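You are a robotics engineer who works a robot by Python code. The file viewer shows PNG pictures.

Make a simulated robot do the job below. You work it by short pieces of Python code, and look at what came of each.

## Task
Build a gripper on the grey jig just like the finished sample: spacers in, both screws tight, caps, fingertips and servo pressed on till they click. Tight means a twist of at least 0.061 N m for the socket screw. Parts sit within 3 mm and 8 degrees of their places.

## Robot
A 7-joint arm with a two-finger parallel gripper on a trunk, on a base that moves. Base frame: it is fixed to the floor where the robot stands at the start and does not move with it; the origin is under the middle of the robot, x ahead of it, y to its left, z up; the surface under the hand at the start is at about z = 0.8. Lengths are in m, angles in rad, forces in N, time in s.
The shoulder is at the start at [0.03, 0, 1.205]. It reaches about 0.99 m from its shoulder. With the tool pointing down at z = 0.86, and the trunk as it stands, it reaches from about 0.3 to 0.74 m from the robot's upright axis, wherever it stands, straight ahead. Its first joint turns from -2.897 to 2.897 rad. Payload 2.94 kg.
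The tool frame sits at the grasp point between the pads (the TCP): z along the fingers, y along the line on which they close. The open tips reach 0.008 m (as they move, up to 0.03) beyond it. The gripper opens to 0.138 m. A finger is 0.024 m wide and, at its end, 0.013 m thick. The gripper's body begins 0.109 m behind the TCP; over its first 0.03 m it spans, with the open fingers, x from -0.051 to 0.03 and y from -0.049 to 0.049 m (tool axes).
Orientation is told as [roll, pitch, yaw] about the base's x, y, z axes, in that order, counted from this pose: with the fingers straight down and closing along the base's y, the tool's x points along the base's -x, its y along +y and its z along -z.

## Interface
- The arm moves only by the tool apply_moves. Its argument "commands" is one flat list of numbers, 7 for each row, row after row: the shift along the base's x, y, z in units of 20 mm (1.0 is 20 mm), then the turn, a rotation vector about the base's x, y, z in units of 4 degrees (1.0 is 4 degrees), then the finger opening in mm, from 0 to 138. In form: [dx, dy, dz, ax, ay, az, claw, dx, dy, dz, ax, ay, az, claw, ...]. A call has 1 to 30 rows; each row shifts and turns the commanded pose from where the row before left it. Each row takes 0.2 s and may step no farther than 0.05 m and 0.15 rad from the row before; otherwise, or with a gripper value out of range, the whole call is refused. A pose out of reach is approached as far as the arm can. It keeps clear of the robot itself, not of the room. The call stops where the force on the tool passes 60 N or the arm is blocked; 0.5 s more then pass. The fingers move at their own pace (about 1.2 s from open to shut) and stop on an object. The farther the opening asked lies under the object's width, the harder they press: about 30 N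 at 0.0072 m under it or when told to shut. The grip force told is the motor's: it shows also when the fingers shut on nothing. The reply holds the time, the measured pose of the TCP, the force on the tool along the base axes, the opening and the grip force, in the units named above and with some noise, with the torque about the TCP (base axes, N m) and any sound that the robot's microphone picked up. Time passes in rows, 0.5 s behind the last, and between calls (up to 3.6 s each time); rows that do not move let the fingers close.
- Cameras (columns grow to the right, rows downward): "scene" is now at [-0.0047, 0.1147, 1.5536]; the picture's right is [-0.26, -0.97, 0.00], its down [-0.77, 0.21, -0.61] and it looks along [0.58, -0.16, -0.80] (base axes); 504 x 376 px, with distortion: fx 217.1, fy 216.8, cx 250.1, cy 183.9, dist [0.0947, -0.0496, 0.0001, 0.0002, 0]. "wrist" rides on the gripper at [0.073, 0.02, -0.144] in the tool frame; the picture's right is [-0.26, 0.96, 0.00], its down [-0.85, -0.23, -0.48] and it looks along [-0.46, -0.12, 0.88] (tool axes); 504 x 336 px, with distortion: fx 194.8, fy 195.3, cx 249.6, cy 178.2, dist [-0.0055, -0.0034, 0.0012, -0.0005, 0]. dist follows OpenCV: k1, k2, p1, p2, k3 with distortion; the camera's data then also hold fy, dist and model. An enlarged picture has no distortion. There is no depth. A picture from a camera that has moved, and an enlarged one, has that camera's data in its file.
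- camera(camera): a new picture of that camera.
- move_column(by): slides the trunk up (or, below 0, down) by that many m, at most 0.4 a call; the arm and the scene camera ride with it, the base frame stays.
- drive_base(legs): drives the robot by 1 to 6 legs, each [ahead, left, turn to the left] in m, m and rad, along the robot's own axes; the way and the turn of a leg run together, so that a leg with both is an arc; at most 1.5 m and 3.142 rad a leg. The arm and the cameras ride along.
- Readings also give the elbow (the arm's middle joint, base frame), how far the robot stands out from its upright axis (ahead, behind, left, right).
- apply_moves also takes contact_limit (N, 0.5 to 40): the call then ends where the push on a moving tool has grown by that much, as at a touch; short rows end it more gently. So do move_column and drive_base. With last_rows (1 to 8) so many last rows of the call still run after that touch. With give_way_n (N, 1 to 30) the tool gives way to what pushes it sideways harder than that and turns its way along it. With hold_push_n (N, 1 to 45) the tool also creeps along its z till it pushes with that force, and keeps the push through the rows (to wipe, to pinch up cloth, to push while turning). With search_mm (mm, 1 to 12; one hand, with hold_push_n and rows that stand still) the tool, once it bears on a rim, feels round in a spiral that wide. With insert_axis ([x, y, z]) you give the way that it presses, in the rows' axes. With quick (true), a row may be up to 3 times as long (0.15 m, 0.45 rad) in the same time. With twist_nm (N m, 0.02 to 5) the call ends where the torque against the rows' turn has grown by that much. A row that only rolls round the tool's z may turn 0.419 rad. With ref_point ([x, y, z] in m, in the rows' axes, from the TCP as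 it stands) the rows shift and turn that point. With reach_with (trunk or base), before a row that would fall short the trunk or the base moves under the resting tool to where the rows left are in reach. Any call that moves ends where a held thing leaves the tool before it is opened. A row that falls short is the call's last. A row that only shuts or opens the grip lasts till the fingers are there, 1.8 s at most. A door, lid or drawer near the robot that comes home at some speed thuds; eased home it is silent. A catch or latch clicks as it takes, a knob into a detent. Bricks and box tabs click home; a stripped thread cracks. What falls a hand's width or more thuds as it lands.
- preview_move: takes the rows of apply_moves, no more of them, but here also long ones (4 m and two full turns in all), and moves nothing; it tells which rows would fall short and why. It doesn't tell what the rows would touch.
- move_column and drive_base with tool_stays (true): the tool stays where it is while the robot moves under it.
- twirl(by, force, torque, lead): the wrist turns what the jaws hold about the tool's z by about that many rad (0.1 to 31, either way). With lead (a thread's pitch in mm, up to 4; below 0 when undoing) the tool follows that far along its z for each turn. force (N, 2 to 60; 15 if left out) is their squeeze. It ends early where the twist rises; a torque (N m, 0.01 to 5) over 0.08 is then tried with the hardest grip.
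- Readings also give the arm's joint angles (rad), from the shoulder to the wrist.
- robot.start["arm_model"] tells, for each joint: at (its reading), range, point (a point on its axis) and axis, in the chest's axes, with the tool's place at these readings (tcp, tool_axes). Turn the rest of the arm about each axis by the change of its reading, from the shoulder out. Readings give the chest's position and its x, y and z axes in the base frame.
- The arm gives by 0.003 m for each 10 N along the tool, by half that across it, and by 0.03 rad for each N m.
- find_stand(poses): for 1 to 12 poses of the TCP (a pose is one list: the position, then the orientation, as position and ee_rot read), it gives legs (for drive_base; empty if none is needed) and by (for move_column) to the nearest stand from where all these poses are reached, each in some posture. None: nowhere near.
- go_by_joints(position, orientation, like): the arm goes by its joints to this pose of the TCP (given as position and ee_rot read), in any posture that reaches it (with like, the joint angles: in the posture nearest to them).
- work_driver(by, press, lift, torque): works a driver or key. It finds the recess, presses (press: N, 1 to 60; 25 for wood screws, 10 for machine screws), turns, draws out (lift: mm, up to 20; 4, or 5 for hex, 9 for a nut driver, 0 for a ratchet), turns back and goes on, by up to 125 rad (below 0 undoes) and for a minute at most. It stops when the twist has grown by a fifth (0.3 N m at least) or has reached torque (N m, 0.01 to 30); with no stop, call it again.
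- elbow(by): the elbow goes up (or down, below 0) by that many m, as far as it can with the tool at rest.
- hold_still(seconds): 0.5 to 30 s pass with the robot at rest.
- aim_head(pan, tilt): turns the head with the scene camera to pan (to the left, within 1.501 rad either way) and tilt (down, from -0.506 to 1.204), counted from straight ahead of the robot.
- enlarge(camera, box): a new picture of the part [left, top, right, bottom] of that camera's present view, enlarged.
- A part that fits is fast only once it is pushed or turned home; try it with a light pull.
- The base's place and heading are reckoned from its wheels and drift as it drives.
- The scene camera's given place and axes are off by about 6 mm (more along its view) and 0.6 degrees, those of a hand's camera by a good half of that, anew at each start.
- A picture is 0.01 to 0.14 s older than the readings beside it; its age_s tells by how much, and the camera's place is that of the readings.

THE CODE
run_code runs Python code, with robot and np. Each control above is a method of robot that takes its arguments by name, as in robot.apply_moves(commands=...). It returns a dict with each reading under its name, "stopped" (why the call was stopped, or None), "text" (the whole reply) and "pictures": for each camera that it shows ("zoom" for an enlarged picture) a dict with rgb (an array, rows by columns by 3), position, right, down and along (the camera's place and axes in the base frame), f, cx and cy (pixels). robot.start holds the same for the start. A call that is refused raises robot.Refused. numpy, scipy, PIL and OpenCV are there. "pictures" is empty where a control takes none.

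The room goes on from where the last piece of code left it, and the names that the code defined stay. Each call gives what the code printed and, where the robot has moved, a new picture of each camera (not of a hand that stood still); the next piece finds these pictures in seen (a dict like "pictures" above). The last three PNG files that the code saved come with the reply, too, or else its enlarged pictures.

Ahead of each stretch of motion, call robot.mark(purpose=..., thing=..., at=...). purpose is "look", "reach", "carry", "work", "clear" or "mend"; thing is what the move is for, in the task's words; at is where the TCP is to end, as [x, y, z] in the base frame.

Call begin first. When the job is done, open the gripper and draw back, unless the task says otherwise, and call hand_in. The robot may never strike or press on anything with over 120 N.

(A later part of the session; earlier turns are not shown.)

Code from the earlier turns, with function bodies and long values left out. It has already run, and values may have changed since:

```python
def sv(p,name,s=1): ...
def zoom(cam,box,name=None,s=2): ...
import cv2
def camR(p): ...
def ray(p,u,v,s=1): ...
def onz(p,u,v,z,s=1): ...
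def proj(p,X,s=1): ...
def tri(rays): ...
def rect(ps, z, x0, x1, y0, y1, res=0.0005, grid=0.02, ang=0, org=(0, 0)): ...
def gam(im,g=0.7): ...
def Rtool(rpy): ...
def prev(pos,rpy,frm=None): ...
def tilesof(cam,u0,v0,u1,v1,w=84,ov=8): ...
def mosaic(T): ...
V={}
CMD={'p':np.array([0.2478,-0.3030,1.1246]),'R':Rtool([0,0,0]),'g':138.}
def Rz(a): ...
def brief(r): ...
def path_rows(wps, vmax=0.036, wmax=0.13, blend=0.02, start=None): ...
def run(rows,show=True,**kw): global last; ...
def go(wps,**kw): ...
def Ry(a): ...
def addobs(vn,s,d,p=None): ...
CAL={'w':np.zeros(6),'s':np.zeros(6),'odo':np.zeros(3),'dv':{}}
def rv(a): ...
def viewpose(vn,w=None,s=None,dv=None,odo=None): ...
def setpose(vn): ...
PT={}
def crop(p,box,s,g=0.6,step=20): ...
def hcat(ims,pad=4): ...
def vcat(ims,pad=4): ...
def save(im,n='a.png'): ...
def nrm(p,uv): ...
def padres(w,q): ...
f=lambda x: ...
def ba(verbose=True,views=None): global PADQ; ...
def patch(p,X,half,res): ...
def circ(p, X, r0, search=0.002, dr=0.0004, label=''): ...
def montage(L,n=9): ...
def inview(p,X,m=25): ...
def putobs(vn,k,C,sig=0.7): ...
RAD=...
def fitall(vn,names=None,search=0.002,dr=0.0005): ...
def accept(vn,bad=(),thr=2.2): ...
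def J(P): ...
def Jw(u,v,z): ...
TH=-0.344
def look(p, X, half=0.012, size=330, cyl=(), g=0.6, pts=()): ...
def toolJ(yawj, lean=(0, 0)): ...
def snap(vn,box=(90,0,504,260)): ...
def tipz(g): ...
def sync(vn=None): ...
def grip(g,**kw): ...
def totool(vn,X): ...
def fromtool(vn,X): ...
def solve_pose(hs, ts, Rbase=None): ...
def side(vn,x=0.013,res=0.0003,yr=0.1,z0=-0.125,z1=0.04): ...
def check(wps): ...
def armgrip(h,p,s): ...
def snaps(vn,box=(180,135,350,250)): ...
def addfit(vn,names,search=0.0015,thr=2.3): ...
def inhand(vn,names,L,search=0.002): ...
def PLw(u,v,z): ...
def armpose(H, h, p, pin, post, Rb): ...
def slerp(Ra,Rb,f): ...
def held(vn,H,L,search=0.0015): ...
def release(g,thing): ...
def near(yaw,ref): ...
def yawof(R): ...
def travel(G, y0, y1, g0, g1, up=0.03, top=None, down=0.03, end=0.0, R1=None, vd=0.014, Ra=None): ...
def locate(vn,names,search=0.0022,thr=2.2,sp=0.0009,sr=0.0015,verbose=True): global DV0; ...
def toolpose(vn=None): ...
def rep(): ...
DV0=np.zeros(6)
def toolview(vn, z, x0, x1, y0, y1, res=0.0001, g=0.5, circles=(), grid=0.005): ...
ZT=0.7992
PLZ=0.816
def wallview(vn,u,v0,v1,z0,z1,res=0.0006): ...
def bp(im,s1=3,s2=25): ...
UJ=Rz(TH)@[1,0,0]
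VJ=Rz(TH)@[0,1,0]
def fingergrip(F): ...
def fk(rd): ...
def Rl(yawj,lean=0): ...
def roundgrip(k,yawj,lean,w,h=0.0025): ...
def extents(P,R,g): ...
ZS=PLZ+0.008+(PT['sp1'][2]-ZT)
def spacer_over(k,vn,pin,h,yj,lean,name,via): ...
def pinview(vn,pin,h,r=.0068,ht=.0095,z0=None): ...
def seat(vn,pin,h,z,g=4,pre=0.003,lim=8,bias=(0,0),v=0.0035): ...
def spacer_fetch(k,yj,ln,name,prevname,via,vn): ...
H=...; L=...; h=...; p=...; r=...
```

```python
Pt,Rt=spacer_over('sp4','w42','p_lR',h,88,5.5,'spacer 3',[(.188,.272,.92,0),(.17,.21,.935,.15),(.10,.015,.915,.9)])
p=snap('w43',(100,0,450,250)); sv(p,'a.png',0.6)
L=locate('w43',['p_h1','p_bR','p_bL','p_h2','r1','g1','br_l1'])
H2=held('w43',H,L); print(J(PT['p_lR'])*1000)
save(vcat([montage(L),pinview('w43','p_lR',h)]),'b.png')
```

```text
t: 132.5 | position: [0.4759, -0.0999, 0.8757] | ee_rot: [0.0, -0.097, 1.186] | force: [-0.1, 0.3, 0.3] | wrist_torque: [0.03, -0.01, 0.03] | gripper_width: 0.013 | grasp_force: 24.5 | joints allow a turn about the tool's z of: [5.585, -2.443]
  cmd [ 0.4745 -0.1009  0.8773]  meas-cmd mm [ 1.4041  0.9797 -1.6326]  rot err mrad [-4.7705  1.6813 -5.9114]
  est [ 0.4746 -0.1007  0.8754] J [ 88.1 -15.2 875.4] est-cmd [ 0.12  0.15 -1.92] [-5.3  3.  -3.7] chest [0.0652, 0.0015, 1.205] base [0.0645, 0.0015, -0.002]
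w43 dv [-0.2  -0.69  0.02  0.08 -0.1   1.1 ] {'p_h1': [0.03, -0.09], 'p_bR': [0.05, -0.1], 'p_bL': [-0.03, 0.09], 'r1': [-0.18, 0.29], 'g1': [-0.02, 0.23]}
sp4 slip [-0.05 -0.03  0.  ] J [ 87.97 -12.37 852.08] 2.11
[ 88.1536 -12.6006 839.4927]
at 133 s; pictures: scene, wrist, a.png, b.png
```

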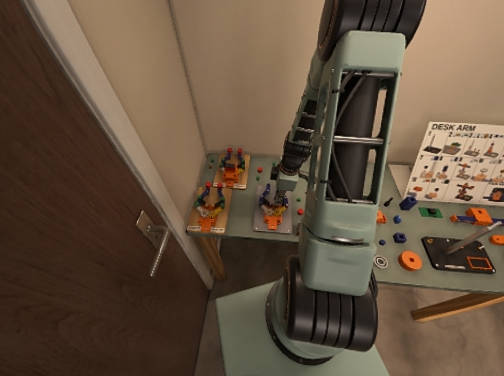

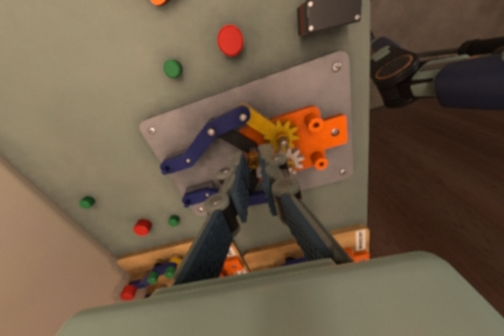

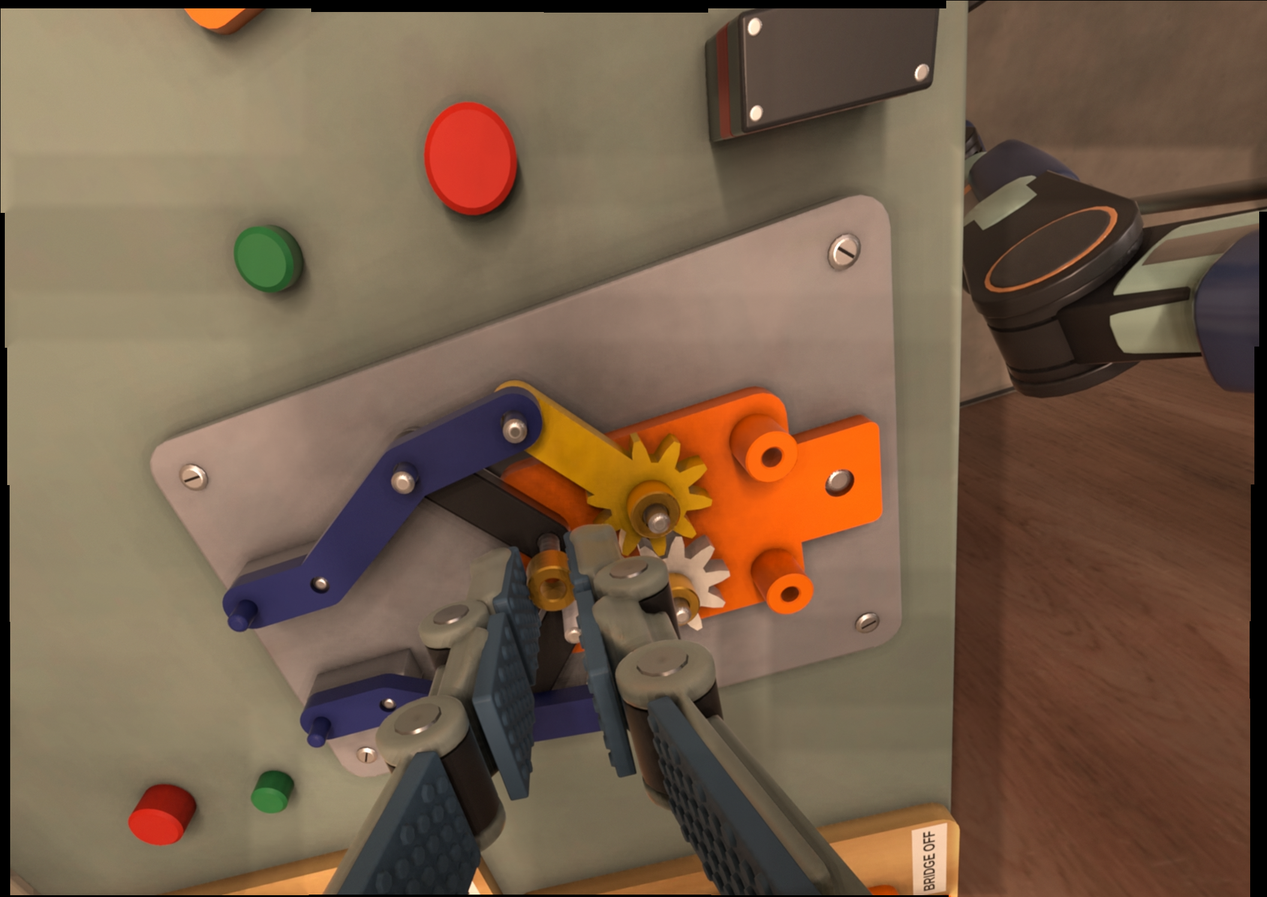

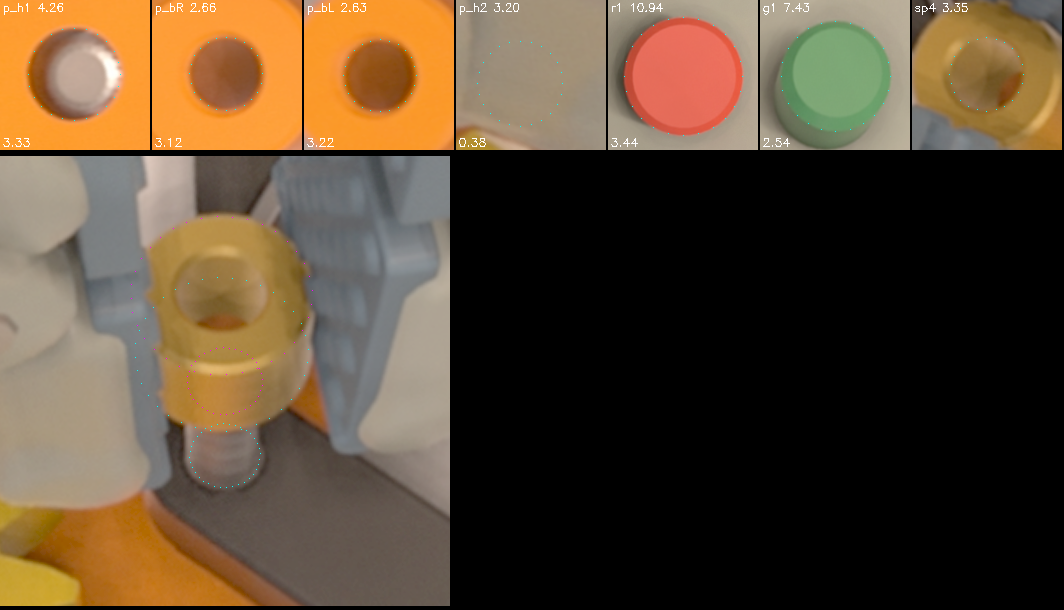

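```python
r=seat('w43','p_lR',h,ZS,pre=0.001,bias=(0,0.0001))
p=snap('w44',(150,0,400,230)); sv(p,'c.png',0.5)
L=locate('w44',['p_h1','p_bR','p_bL','g1'])
z=J(fromtool('w44',h))*1000; print(z,ZS)
if z[2]<835.3:
    r,L=spacer_fetch('sp3',90,6,'spacer 4','spacer 3',[(.105,.015,.915,.1),(.24,.215,.94,.9),(.28,.272,.92,1)],'w45')
    if not r['stopped']:
        r=run([[0,0,0,0,0,0,4]]); rep()
        p=snap('w46',(100,0,504,250)); sv(p,'a.png',0.5)
        L+=locate('w46',['f_h','g4'],thr=2.0)
        H=inhand('w46',['sp3'],L); h=H['sp3']
    save(montage(L),'b.png')
```

```text
t: 134.2 | position: [0.4762, -0.1002, 0.8593] | ee_rot: [-0.002, -0.097, 1.186] | force: [-0.1, 0.5, 0.4] | wrist_torque: [-0.01, -0.02, -0.04] | gripper_width: 0.013 | grasp_force: 24.3 | joints allow a turn about the tool's z of: [5.585, -2.443]
  cmd [ 0.4746 -0.1007  0.8576]  meas-cmd mm [1.6089 0.46   1.6513]  rot err mrad [-0.2508 -3.0876 -3.4625]
  est [ 0.4746 -0.1007  0.8585] J [ 88.1 -15.1 858.5] est-cmd [ 0.04 -0.04  0.89] [ 0.5 -0.2 -0.8] chest [0.0652, 0.0016, 1.205] base [0.0646, 0.0015, -0.002]
w44 dv [-0.21 -1.04  0.2  -0.03 -0.    0.76] {'p_h1': [0.01, -0.15], 'p_bR': [-0.07, 0.01], 'p_bL': [0.08, 0.11], 'g1': [-0.1, 0.11]}
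[ 88.1866 -12.7799 835.3897] 0.8334978617916527
at 134 s; pictures: scene, wrist, c.png
```

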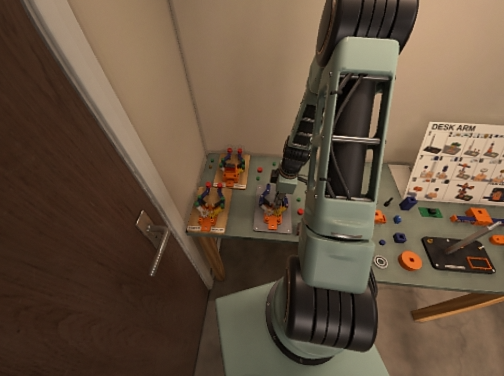

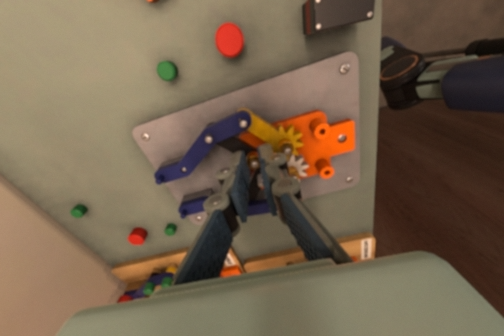

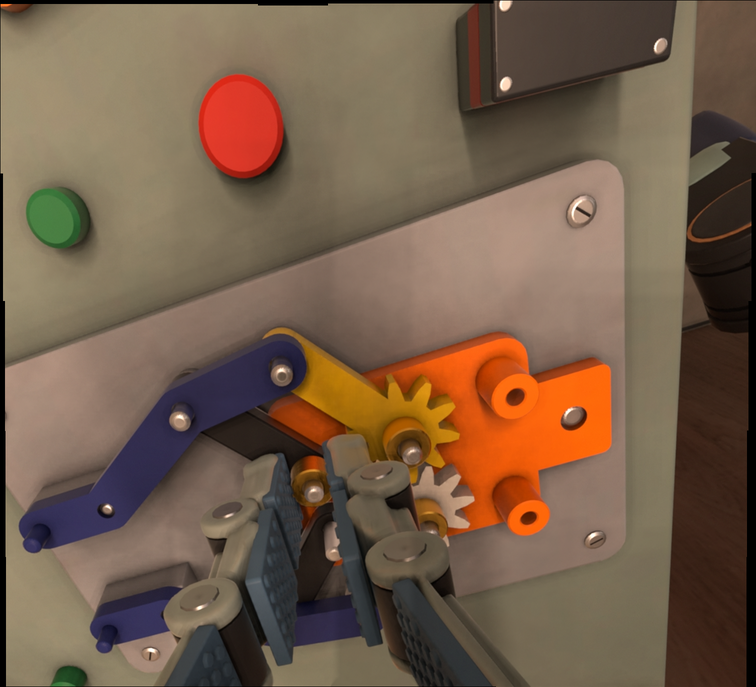

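```python
r,L=spacer_fetch('sp3',90,6,'spacer 4','spacer 3',[(.105,.015,.915,.1),(.24,.215,.94,.9),(.28,.272,.92,1)],'w45')
if not r['stopped']:
    r=run([[0,0,0,0,0,0,4]]); rep()
    p=snap('w46',(100,0,504,250)); sv(p,'a.png',0.5)
    L+=locate('w46',['f_h','g4'],thr=2.0)
    H=inhand('w46',['sp3'],L); h=H['sp3']
save(montage(L),'b.png')
```

```text
[0.3368 0.3312]
  est [0.7626 0.1191 0.8533] J [285.1 288.9 853.3] est-cmd [-0.33 -1.24  0.2 ] [-0.7  1.5 -1.1] chest [0.0651, 0.0015, 1.205] base [0.0646, 0.0015, -0.002]
[0.1, 0.5, -0.6] None [0.0068 0.1199 1.2836]
w45 dv [ 0.27  0.88  0.21  0.17 -0.05  0.  ] {'sp3': [0.02, 0.06]}
part in tool [-0.135  -0.1417 45.0209]
t: 140.2 | position: [0.7638, 0.1232, 0.8327] | ee_rot: [0.001, -0.104, 1.227] | force: [0.7, 0.1, -0.1] | wrist_torque: [0.02, 0.0, 0.01] | gripper_width: 0.0204 | grasp_force: 0.0 | joints allow a turn about the tool's z of: [4.538, -2.094]
  cmd [0.7637 0.1225 0.8312]  meas-cmd mm [0.0983 0.6651 1.5293]  rot err mrad [-0.3423  1.179   0.3078]
  est [0.7641 0.1224 0.8315] J [285.4 292.5 831.5] est-cmd [ 0.4  -0.15  0.36] [ 0.4 -0.1  0. ] chest [0.0652, 0.0016, 1.205] base [0.0646, 0.0015, -0.002]
t: 141.0 | position: [0.7638, 0.1231, 0.8327] | ee_rot: [0.001, -0.104, 1.227] | force: [-0.7, 0.2, -0.5] | mean force: [-0.16, 0.3, -0.03] | wrist_torque: [0.0, -0.01, 0.01] | gripper_width: 0.0139 | grasp_force: 29.2 | joints allow a turn about the tool's z of: [4.538, -2.094]
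  cmd [0.7637 0.1225 0.8312]  meas-cmd mm [0.0983 0.5651 1.5293]  rot err mrad [-0.3423  1.179   0.3078]
  est [0.7644 0.1224 0.8315] J [285.7 292.6 831.5] est-cmd [ 0.67 -0.13  0.37] [ 0.5 -1.1 -0.1] chest [0.0652, 0.0016, 1.205] base [0.0646, 0.0015, -0.002]
no features
sp3 moved [ 0.55 -0.23  0.  ] tool [-0.48  0.1  23.03] score 2.29
at 141 s; pictures: scene, wrist, a.png, b.png
```

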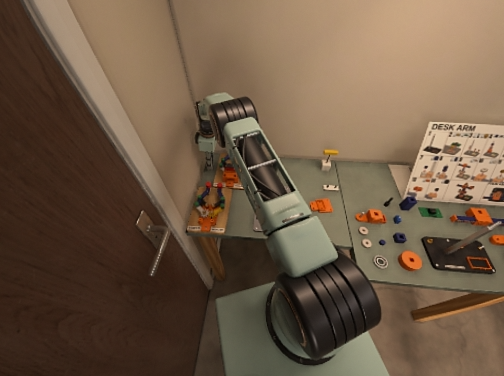

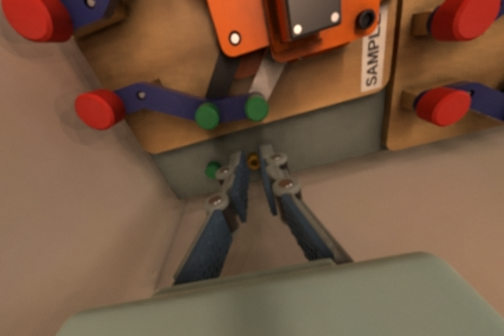

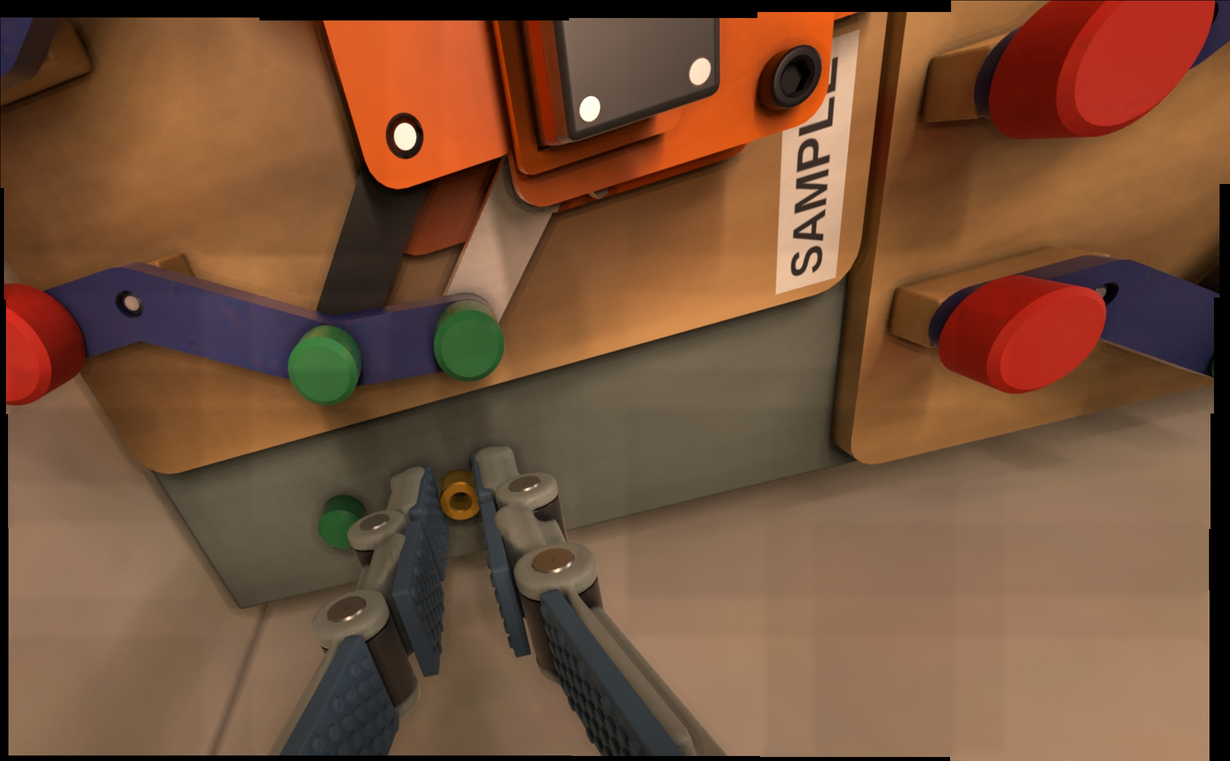

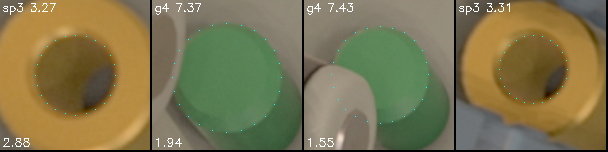

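```python
Pt,Rt=spacer_over('sp3','w46','p_lL',h,90,6,'spacer 4',[(.28,.272,.92,0),(.245,.215,.94,.1),(.11,.04,.915,.9)])
p=snap('w47',(100,0,450,250)); sv(p,'a.png',0.6)
L=locate('w47',['p_h1','p_bR','p_bL','r1','g1'])
H2=held('w47',H,L); print(J(PT['p_lL'])*1000)
save(vcat([montage(L),pinview('w47','p_lL',h)]),'b.png')
```

```text
t: 144.8 | position: [0.4815, -0.0772, 0.878] | ee_rot: [0.001, -0.104, 1.227] | force: [0.6, -0.3, -1.4] | wrist_torque: [0.02, 0.03, -0.01] | gripper_width: 0.0139 | grasp_force: 29.9 | joints allow a turn about the tool's z of: [5.585, -2.443]
  cmd [ 0.4829 -0.0783  0.8768]  meas-cmd mm [-1.389   1.1399  1.1543]  rot err mrad [-0.8567  2.2738  0.3984]
  est [ 0.4819 -0.0792  0.8779] J [ 87.8   7.5 877.9] est-cmd [-0.96 -0.89  1.06] [-0.4  0.4 -1.3] chest [0.0653, 0.0015, 1.2045] base [0.0646, 0.0015, -0.002]
w47 dv [-0.47  0.14  0.04  0.05  0.02  1.3 ] {'p_h1': [0.0, -0.18], 'p_bR': [-0.1, 0.02], 'p_bL': [0.12, 0.09], 'g1': [-0.04, 0.28]}
sp3 slip [ 0.03 -0.02 -0.  ] J [ 87.16  10.37 855.09] 2.05
[ 88.297   11.6004 839.4787]
at 145 s; pictures: scene, wrist, a.png, b.png
```

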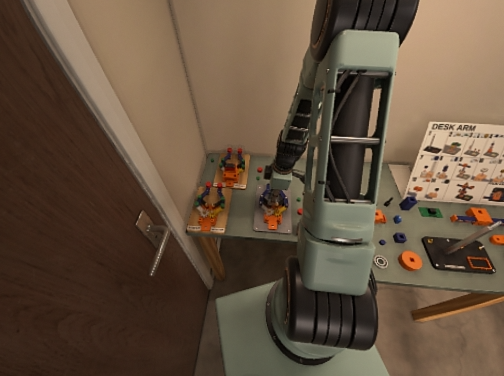

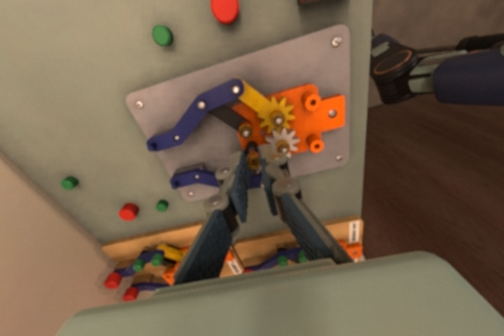

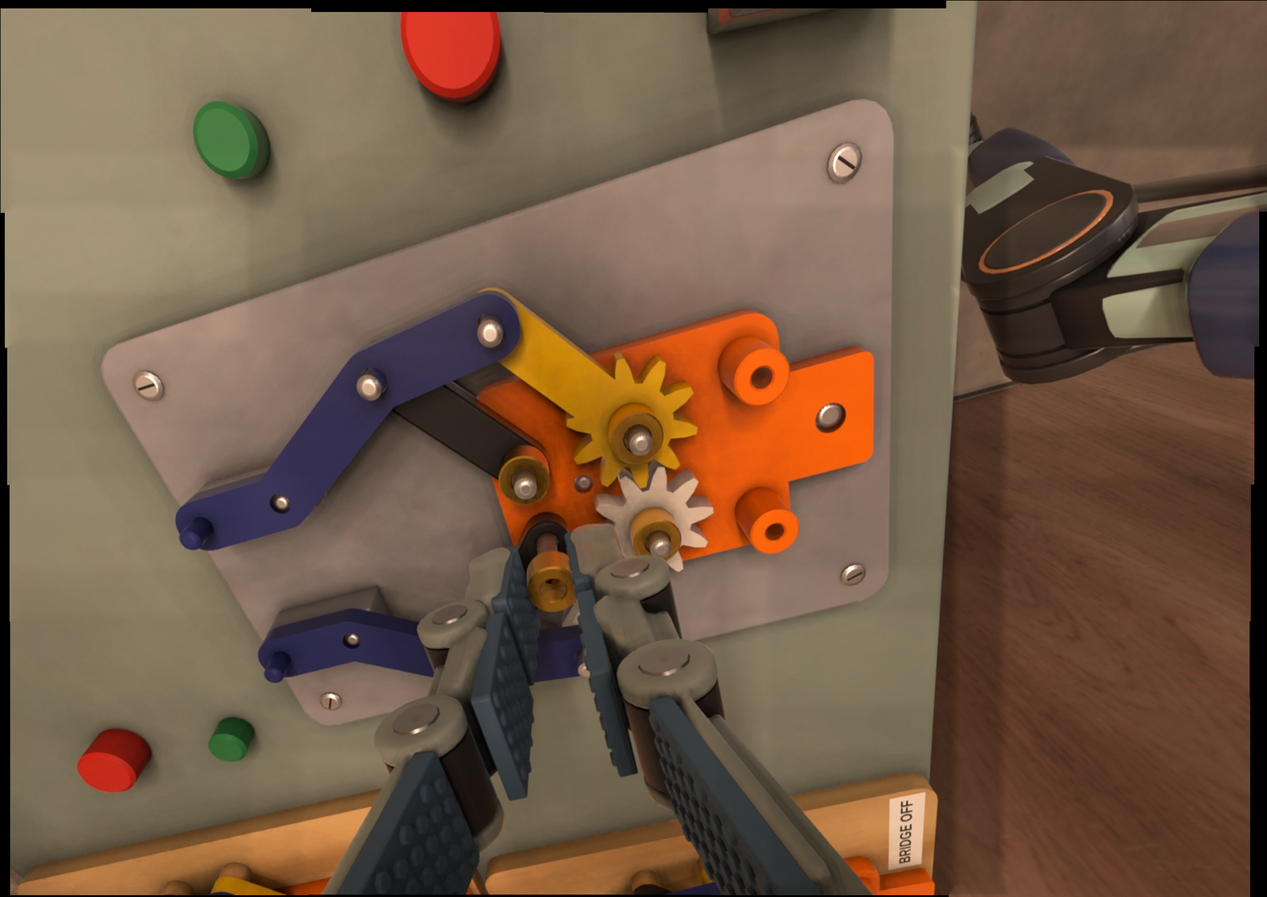

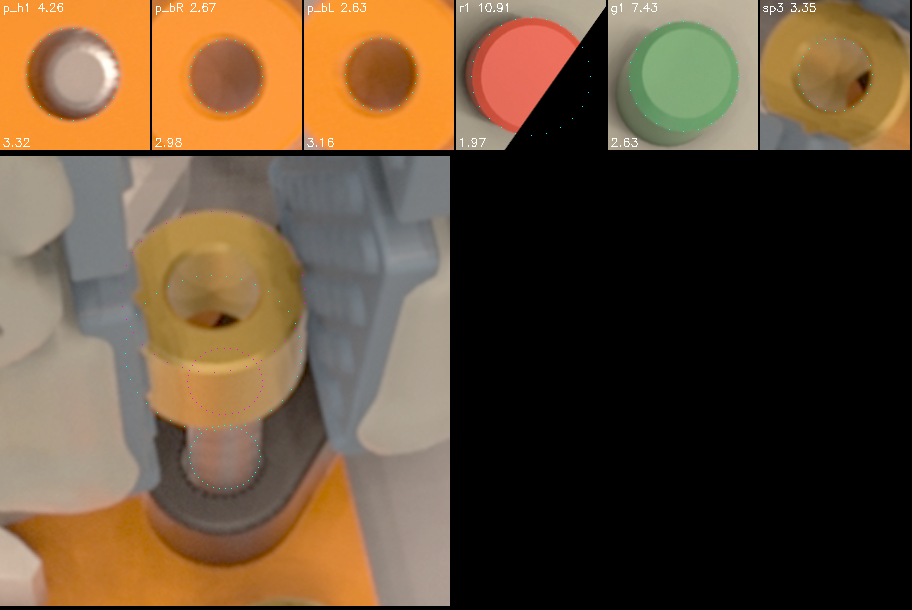

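```python
r=seat('w47','p_lL',h,ZS-0.0003,pre=0.0025,bias=(0,0.0001))
p=snap('w48',(150,0,400,230)); sv(p,'c.png',0.5)
L=locate('w48',['p_h1','p_bR','p_bL','g1'])
z=J(fromtool('w48',h))*1000; print(z,ZS)
bs=(PT['br_s1']+PT['br_s2'])/2; bl=(PT['br_l1']+PT['br_l2'])/2; e=bl-bs; byaw=np.arctan2(e[1],e[0]); print(np.linalg.norm(e),np.degrees(byaw-TH))
borg=(bs-e/np.linalg.norm(e)*0.023)[:2]
save(hcat([gam(rect([V['w2']],z_,0.005,0.105,-0.04,0.04,res=0.00013,grid=0.01,ang=byaw,org=borg)) for z_ in(0.8071,)]+[gam(rect([V['w16']],0.8135,0.005,0.105,-0.04,0.04,res=0.00013,grid=0.01,ang=byaw,org=borg))]),'a.png')
```

```text
t: 146.4 | position: [0.4837, -0.0778, 0.8731] | ee_rot: [0.001, -0.104, 1.227] | force: [0.2, -0.2, 0.1] | wrist_torque: [0.0, -0.03, -0.03] | gripper_width: 0.0139 | grasp_force: 29.7 | joints allow a turn about the tool's z of: [5.585, -2.443] | stopped in row 6: the force on the tool changed by as much as was asked; the commanded pose now lies on the row's line, as far along as the tool got
  cmd [ 0.4837 -0.0778  0.8731]  meas-cmd mm [0. 0. 0.]  rot err mrad [-0.5337  1.8289  0.3453]
  est [ 0.4824 -0.0779  0.8731] J [ 87.8   9.  873.1] est-cmd [-1.26 -0.06 -0.03] [0.1 1.2 1. ] chest [0.0654, 0.0015, 1.2044] base [0.0646, 0.0015, -0.002]
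w48 dv [ 0.54 -0.55  0.01 -0.11 -0.13  0.23] {'p_h1': [-0.01, -0.06], 'p_bR': [0.05, -0.06], 'p_bL': [-0.07, 0.09], 'g1': [-0.05, 0.12]}
[ 88.589   11.5671 850.2238] 0.8334978617916527
0.06497009169570937 99.77238668316184
at 146 s; pictures: scene, wrist, c.png, a.png
```

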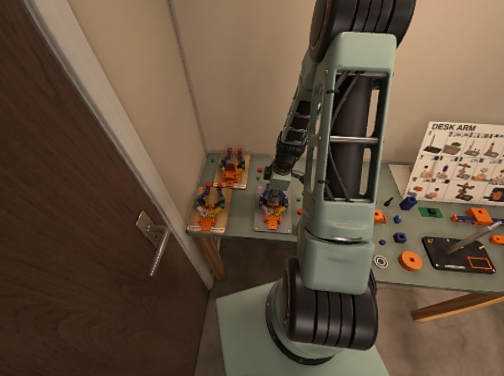

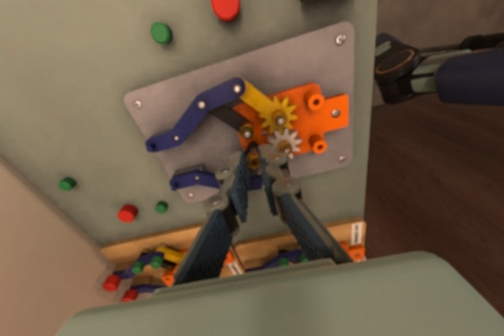

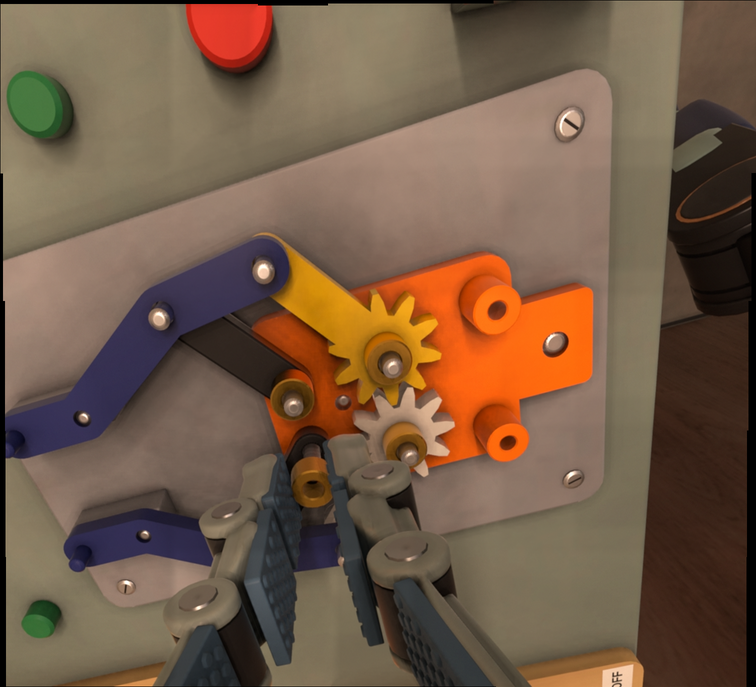

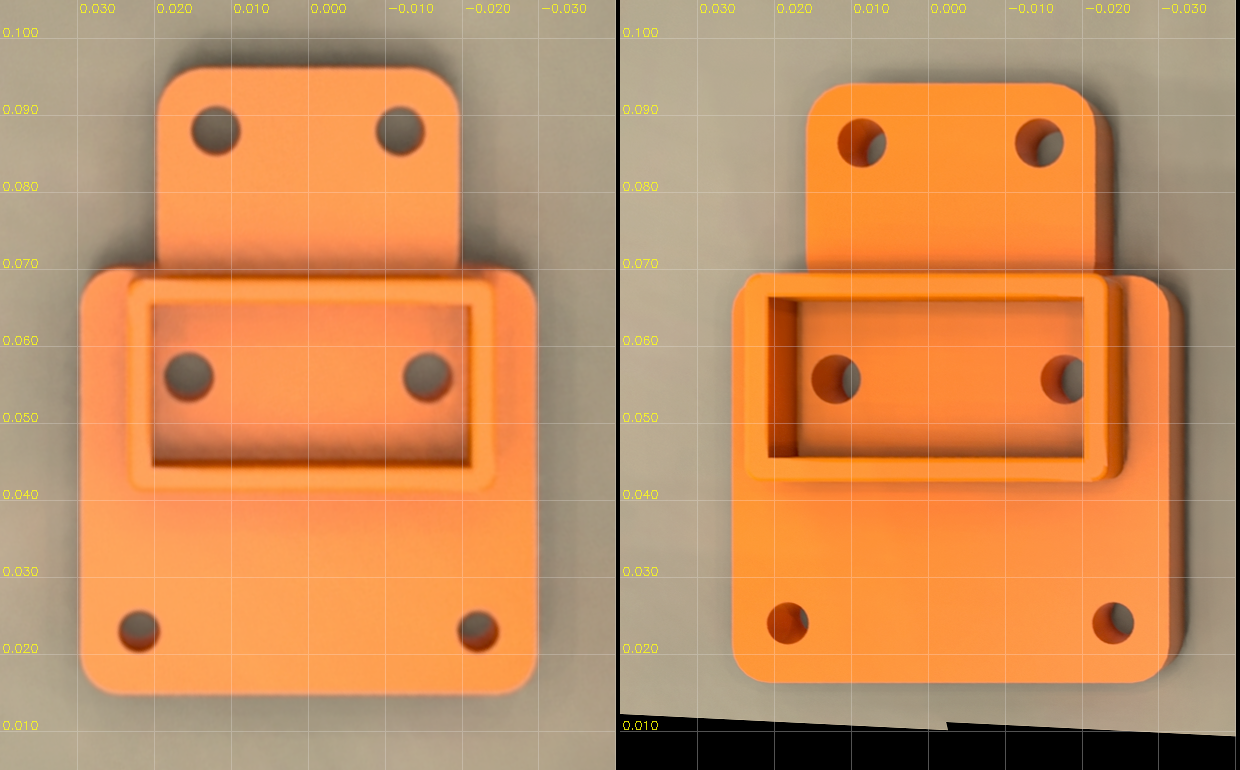

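```python
sync('w48'); Rc=CMD['R'].copy(); Pt=np.r_[PT['p_lL'][:2],ZS]-Rc@h
r=go([(Pt+[0,0,0.0005],Rc,4,0.003)],contact_limit=9); rep()
p=snap('w49',(150,0,400,230)); sv(p,'a.png',0.6)
L=locate('w49',['p_h1','p_bR','p_bL','g1'])
print(J(fromtool('w49',h))*1000,ZS)
```

```text
t: 148.2 | position: [0.4835, -0.078, 0.858] | ee_rot: [0.002, -0.104, 1.227] | force: [-3.3, 0.3, 3.3] | wrist_torque: [0.08, 0.04, 0.0] | gripper_width: 0.0139 | grasp_force: 30.0 | joints allow a turn about the tool's z of: [5.585, -2.443]
  cmd [ 0.4829 -0.0783  0.8568]  meas-cmd mm [0.5731 0.3342 1.1521]  rot err mrad [-0.2252  1.7005 -0.7302]
  est [ 0.4841 -0.0785  0.8581] J [ 89.6   8.9 858.1] est-cmd [ 1.17 -0.19  1.28] [ 0.3 -0.  -0.9] chest [0.0648, 0.0017, 1.2045] base [0.0645, 0.0015, -0.002]
w49 dv [-1.14 -0.48  0.11 -0.03  0.16 -0.03] {'p_h1': [0.01, -0.04], 'p_bR': [0.05, -0.04], 'p_bL': [-0.03, 0.06]}
[ 88.3113  11.1565 835.3942] 0.8334978617916527
at 148 s; pictures: scene, wrist, a.png
```

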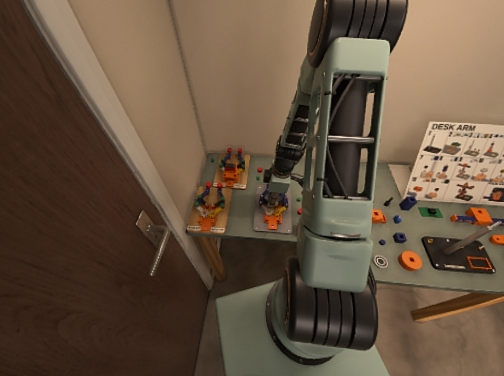

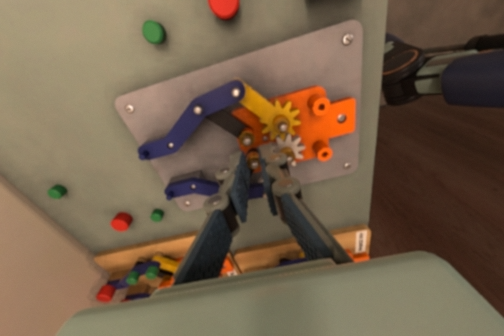

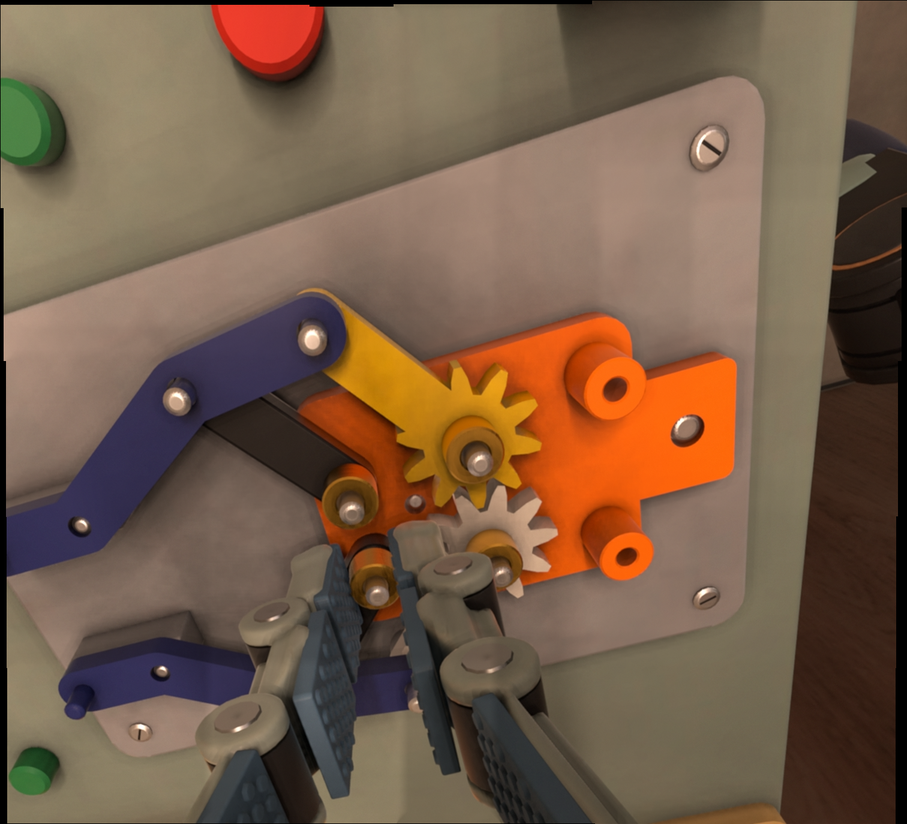

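```python
def Bw(u,v,z): return np.r_[borg+Rz(byaw)[:2,:2]@[u,v],z]
PT['br_g1']=Bw(.056,-.0155,PT['br_s1'][2]); PT['br_g2']=Bw(.056,.0155,PT['br_s1'][2]); RAD['br_g1']=RAD['br_g2']=RAD['br_l1']=RAD['br_l2']=3.28; RAD['br_s1']=RAD['br_s2']=2.8
G=Bw(.052,0,ZT+0.0025+tipz(60)); print(J(G))
release(17.7,'spacer 4')
y0=yawof(CMD['R']); wps=travel(G,y0,byaw,17.7,69,up=0.025,down=0.04,top=0.898)
robot.mark(purpose='reach',thing='orange bridge',at=list(G))
r=go(wps); rep()
p=snap('w50',(90,0,450,250))
L=locate('w50',['br_s1','br_s2','br_l1','br_l2','br_g1','br_g2'])
T_=[totool('w50',PT[k])*1000 for k in('br_s1','br_s2','br_l1','br_l2')]; print(T_)
if abs(T_[0][1]+T_[1][1])<4 and 21<T_[1][2]<25.5:
    r=run([[0,0,0,0,0,0,51]]); rep()
    p=snap('w51',(90,0,450,250)); sv(p,'a.png',0.6)
    H=inhand('w51',['br_s1','br_s2','br_l1','br_l2','br_g1','br_g2'],L)
save(montage(L),'b.png')
s=snaps('s51',(240,170,310,240)); save(cv2.resize(gam(s['rgb']),None,fx=1.8,fy=1.8,interpolation=cv2.INTER_CUBIC),'c.png')
```

```text
[ 0.1154 -0.1941  0.8307]
t: 152.2 | position: [0.4414, -0.2784, 0.8294] | ee_rot: [0.002, -0.003, 1.397] | force: [-0.7, 0.3, 0.6] | wrist_torque: [0.03, 0.0, 0.02] | gripper_width: 0.0687 | grasp_force: 0.0 | joints allow a turn about the tool's z of: [6.109, -1.92]
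  cmd [ 0.4399 -0.2784  0.8307]  meas-cmd mm [ 1.4664 -0.0351 -1.2638]  rot err mrad [ 3.3004  1.4517 -0.3536]
  est [ 0.4401 -0.2777  0.8303] J [ 115.3 -193.4  830.3] est-cmd [ 0.16  0.7  -0.34] [2.9 0.7 0.2] chest [0.0653, 0.0016, 1.204] base [0.0646, 0.0015, -0.002]
w50 dv [ 0.05 -0.6   0.31  0.06 -0.02 -0.34] {'br_s1': [-0.03, -0.04], 'br_s2': [0.06, -0.04], 'br_l1': [-0.05, 0.01], 'br_l2': [0.0, 0.02], 'br_g1': [-0.05, 0.03], 'br_g2': [0.05, 0.05]}
[array([ 29.6349, -21.4112,  23.4191]), array([29.65  , 22.5487, 23.4939]), array([-35.3219, -11.4229,  23.6291]), array([-35.3329,  12.5839,  23.6707])]
t: 153.2 | position: [0.4415, -0.2784, 0.8294] | ee_rot: [0.002, -0.003, 1.397] | force: [0.6, 0.4, 0.0] | mean force: [0.0, -0.07, 0.15] | wrist_torque: [-0.02, 0.01, -0.02] | gripper_width: 0.0587 | grasp_force: 29.2 | joints allow a turn about the tool's z of: [6.109, -1.92]
  cmd [ 0.4399 -0.2784  0.8307]  meas-cmd mm [ 1.5664 -0.0351 -1.2638]  rot err mrad [ 3.3004  1.4517 -0.3536]
  est [ 0.4399 -0.2783  0.8303] J [ 115.4 -194.1  830.3] est-cmd [-0.03  0.04 -0.36] [ 1.7  1.7 -2.2] chest [0.0653, 0.0016, 1.204] base [0.0646, 0.0015, -0.002]
br_s1 moved [-0.27 -0.26  0.  ] tool [ 29.32 -21.91  23.11] score 3.21
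br_s2 moved [-0.05 -0.03  0.  ] tool [29.16 21.89 23.22] score 3.20
br_l1 moved [ 0.1  -0.44  0.  ] tool [-35.51 -12.18  23.24] score 3.14
br_l2 moved [ 0.22 -0.33  0.  ] tool [-35.6   11.72  23.3 ] score 3.22
br_g1 moved [-0.09 -0.39  0.  ] tool [ -3.57 -15.55  23.17] score 2.55
br_g2 moved [ 0.07 -0.23  0.  ] tool [-3.68 15.32 23.23] score 2.90
at 153 s; pictures: scene, wrist, a.png, b.png, c.png
```

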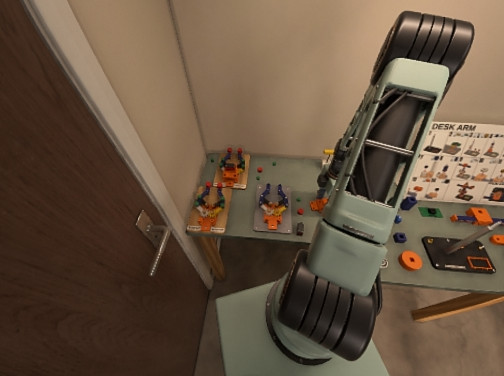

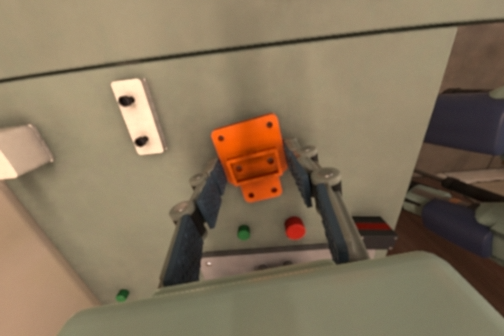

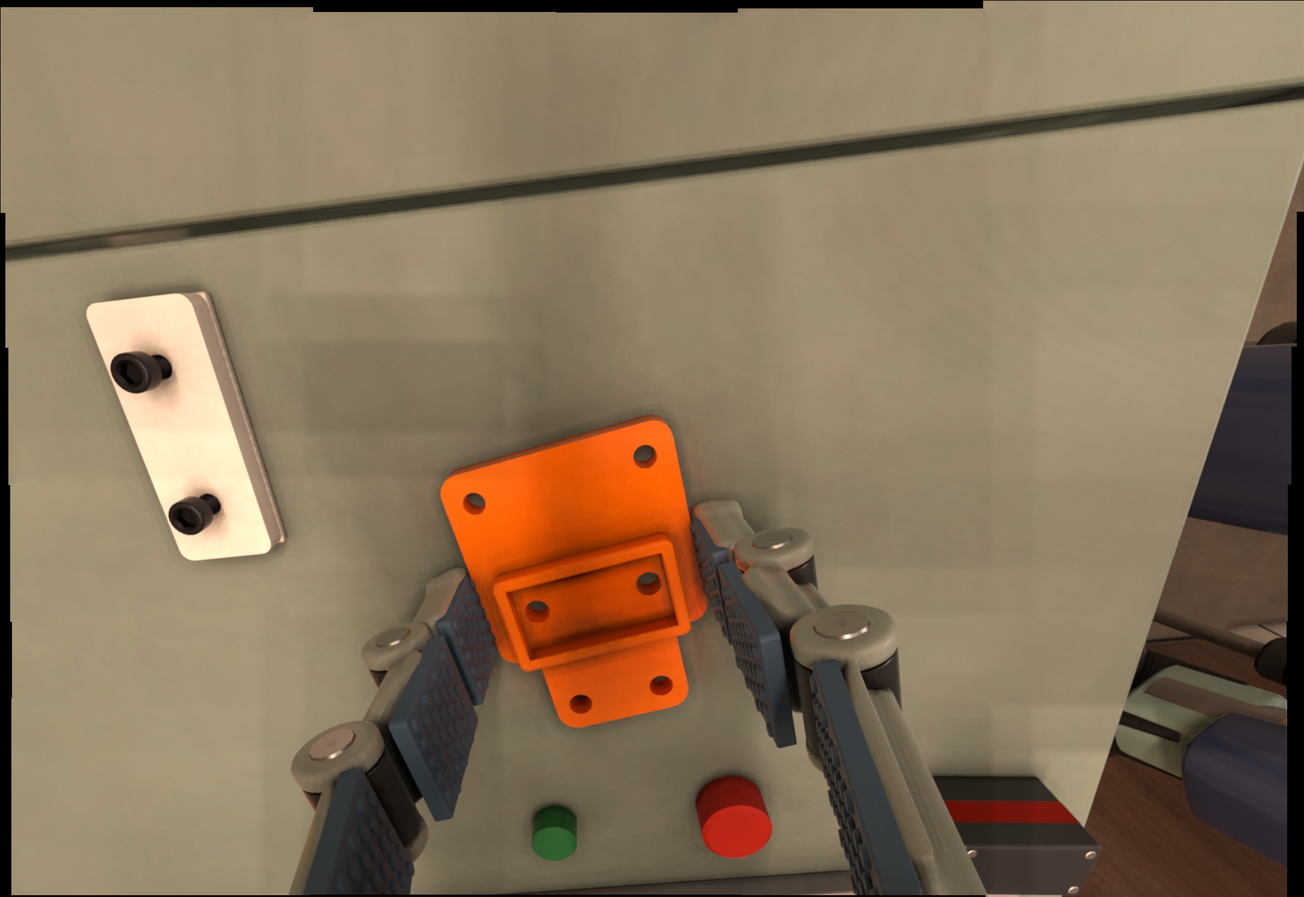

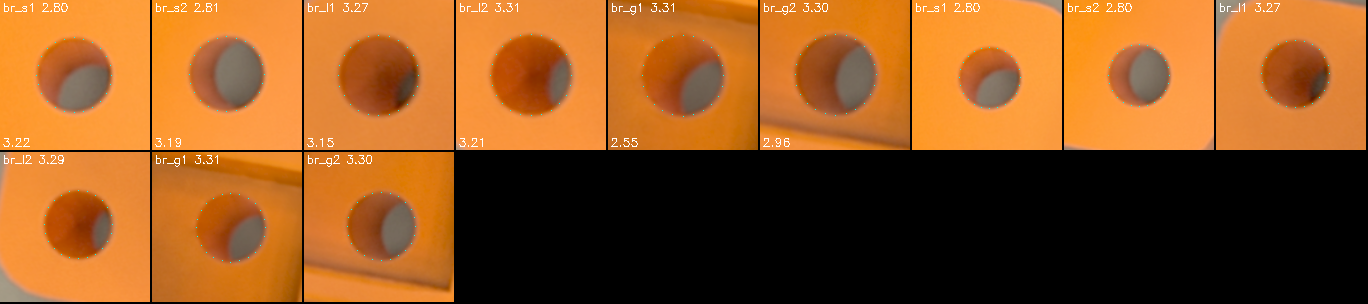

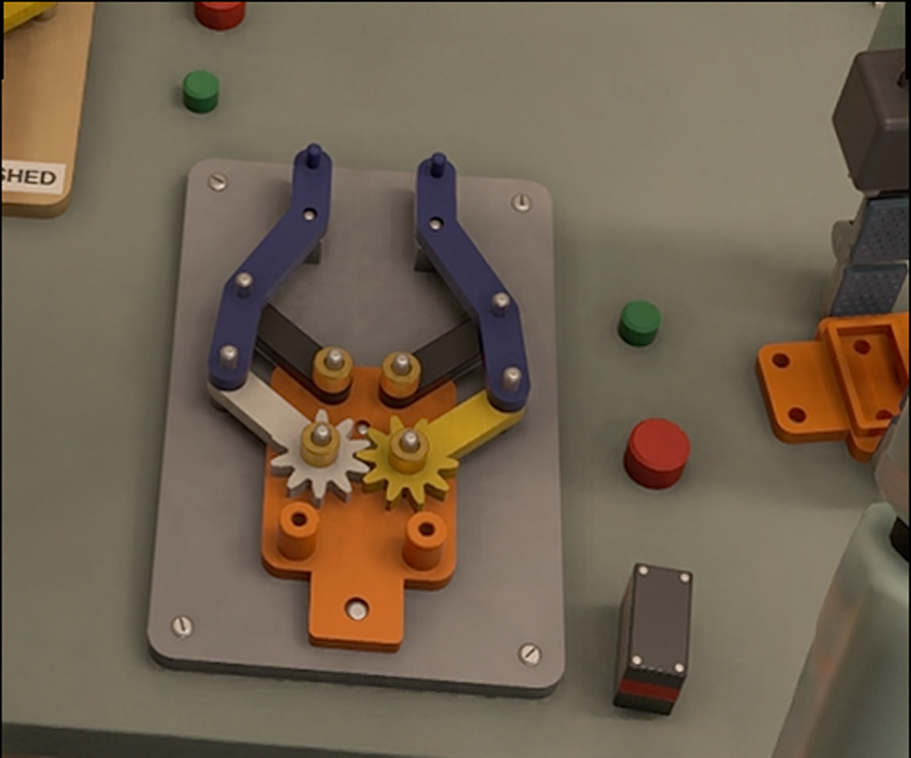

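```python
CAL['dv']['w51']=CAL['dv']['w50'].copy(); setpose('w51')
H=inhand('w51',['br_s1','br_s2','br_l1','br_l2','br_g1','br_g2'],[])
# relocate the head picture on the plate, then look at spacer heights
CAL['dv']['s51']=np.zeros(6); V['s51']['nom']=V['s1']['nom']; CAL['dv']['s51']=CAL['dv']['s1'].copy(); _d=DV0.copy(); DV0=CAL['dv']['s1'].copy()
locate('s51',['p_h1','p_bL','p_bR','j_NL','j_NR','j_FL','j_FR','g1','r1','g2'],sp=0.002); DV0=_d
save(hcat([look(V['s51'],np.r_[PT[k][:2],.83],.014,330,[(*PT[k][:2],PLZ+.008,PLZ+.018,.007)]) for k in('p_gL','p_gR','p_lL','p_lR')]),'c.png')
t_,R_=toolpose('w51'); sync('w51')
ZB=0.834+0.008
pairs=[('br_s1','p_bR'),('br_s2','p_bL'),('br_l1','p_lR'),('br_l2','p_lL'),('br_g1','p_gR'),('br_g2','p_gL')]
def bridgepose(H): return solve_pose([H[a] for a,b in pairs],[np.r_[PT[b][:2],ZB] for a,b in pairs],R_)
Pt,Rt,_=bridgepose(H); print(J(Pt),[((Pt+Rt@H[a]-PT[b])[:2]*1000).round(2) for a,b in pairs])
robot.mark(purpose='carry',thing='orange bridge',at=list(Pt))
wps=travel(Pt,yawof(CMD['R']),near(yawof(Rt),0),51,51,up=0.045,down=0.028,end=0.012,top=0.905,R1=Rt,vd=0.01)
r=go(wps); rep()
p=snap('w52',(100,0,450,250)); sv(p,'a.png',0.6)
L=locate('w52',['p_h1','j_NL','j_NR','a_w','a_y','a_L','a_R','r1','g1','p_bL','p_bR'])
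H2=held('w52',H,L)
for a,b in pairs: print(a,((J(fromtool('w52',H[a]))-J(PT[b]))*1000).round(2))
save(montage(L),'b.png')
```

```text
br_s1 moved [-0.14 -0.79  0.  ] tool [ 29.74 -21.85  23.42] score 3.21
br_s2 moved [-0.02 -0.53  0.  ] tool [29.59 22.03 23.53] score 3.20
br_l1 moved [ 0.26 -0.85  0.  ] tool [-35.2  -12.11  23.56] score 3.14
br_l2 moved [ 0.32 -0.73  0.  ] tool [-35.29  11.86  23.62] score 3.22
br_g1 moved [ 0.05 -0.86  0.  ] tool [ -3.2  -15.49  23.48] score 2.55
br_g2 moved [ 0.15 -0.7   0.  ] tool [-3.3  15.44 23.54] score 2.90
s51 dv [-2.26  0.04  0.24 -0.26 -1.38  1.03] {'p_h1': [0.05, 0.33], 'p_bL': [0.05, 0.05], 'p_bR': [0.14, 0.2], 'j_NL': [-0.11, -0.7], 'j_NR': [-0.43, -0.72], 'j_FL': [0.11, -0.5], 'j_FR': [-0.18, -0.4], 'g1': [-0.15, -0.05], 'r1': [-0.35, -0.3], 'g2': [-0.1, -0.14]}
[ 0.0528 -0.0004  0.8655] [array([0.15, 0.08]), array([ 0.12, -0.24]), array([-0.08,  0.13]), array([-0.18, -0.08]), array([0.06, 0.15]), array([-0.07, -0.03])]
t: 157.4 | position: [0.4478, -0.0735, 0.8774] | ee_rot: [0.002, -0.002, -0.338] | force: [-0.1, -0.4, 0.1] | wrist_torque: [0.0, 0.0, -0.01] | gripper_width: 0.0587 | grasp_force: 29.5 | joints allow a turn about the tool's z of: [4.014, -4.189]
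  cmd [ 0.4464 -0.0749  0.8775]  meas-cmd mm [ 1.4482  1.3931 -0.1204]  rot err mrad [-0.1435 -0.526   7.6609]
  est [ 0.4464 -0.0748  0.8773] J [ 52.8  -0.3 877.3] est-cmd [ 0.01  0.1  -0.2 ] [-2.  -1.4  7.4] chest [0.0652, 0.0015, 1.2041] base [0.0645, 0.0015, -0.002]
w52 dv [ 0.11  0.15  0.26 -0.26  0.16  1.79] {'p_h1': [-0.47, -0.2], 'j_NL': [0.49, 0.49], 'j_NR': [0.17, 0.26], 'a_R': [0.31, 0.04], 'r1': [-0.21, 0.06]}
br_s1 slip [ 0.05 -0.01 -0.  ] J [ 23.35 -21.66 854.06] 3.13
br_s2 slip [ 0.02  0.05 -0.  ] J [ 23.2   22.28 853.96] 2.83
br_l1 slip [ 0.05  0.01 -0.  ] J [ 88.21 -11.41 854.14] 3.23
br_l2 slip [ 0.08 -0.02 -0.  ] J [ 88.08  12.53 854.09] 3.16
br_g1 slip [ 0.01 -0.   -0.  ] J [ 56.27 -15.04 854.11] 2.45
br_g2 slip [-0.01  0.    0.  ] J [ 56.16  15.89 854.05] 2.25
br_s1 [ 0.43  0.61 20.08]
br_s2 [ 0.11  0.31 19.96]
br_l1 [ 0.11  1.18 14.65]
br_l2 [-0.13  0.95 14.61]
br_g1 [ 0.27  0.95 14.6 ]
br_g2 [-0.07  0.74 14.59]
at 157 s; pictures: scene, wrist, c.png, a.png, b.png
```

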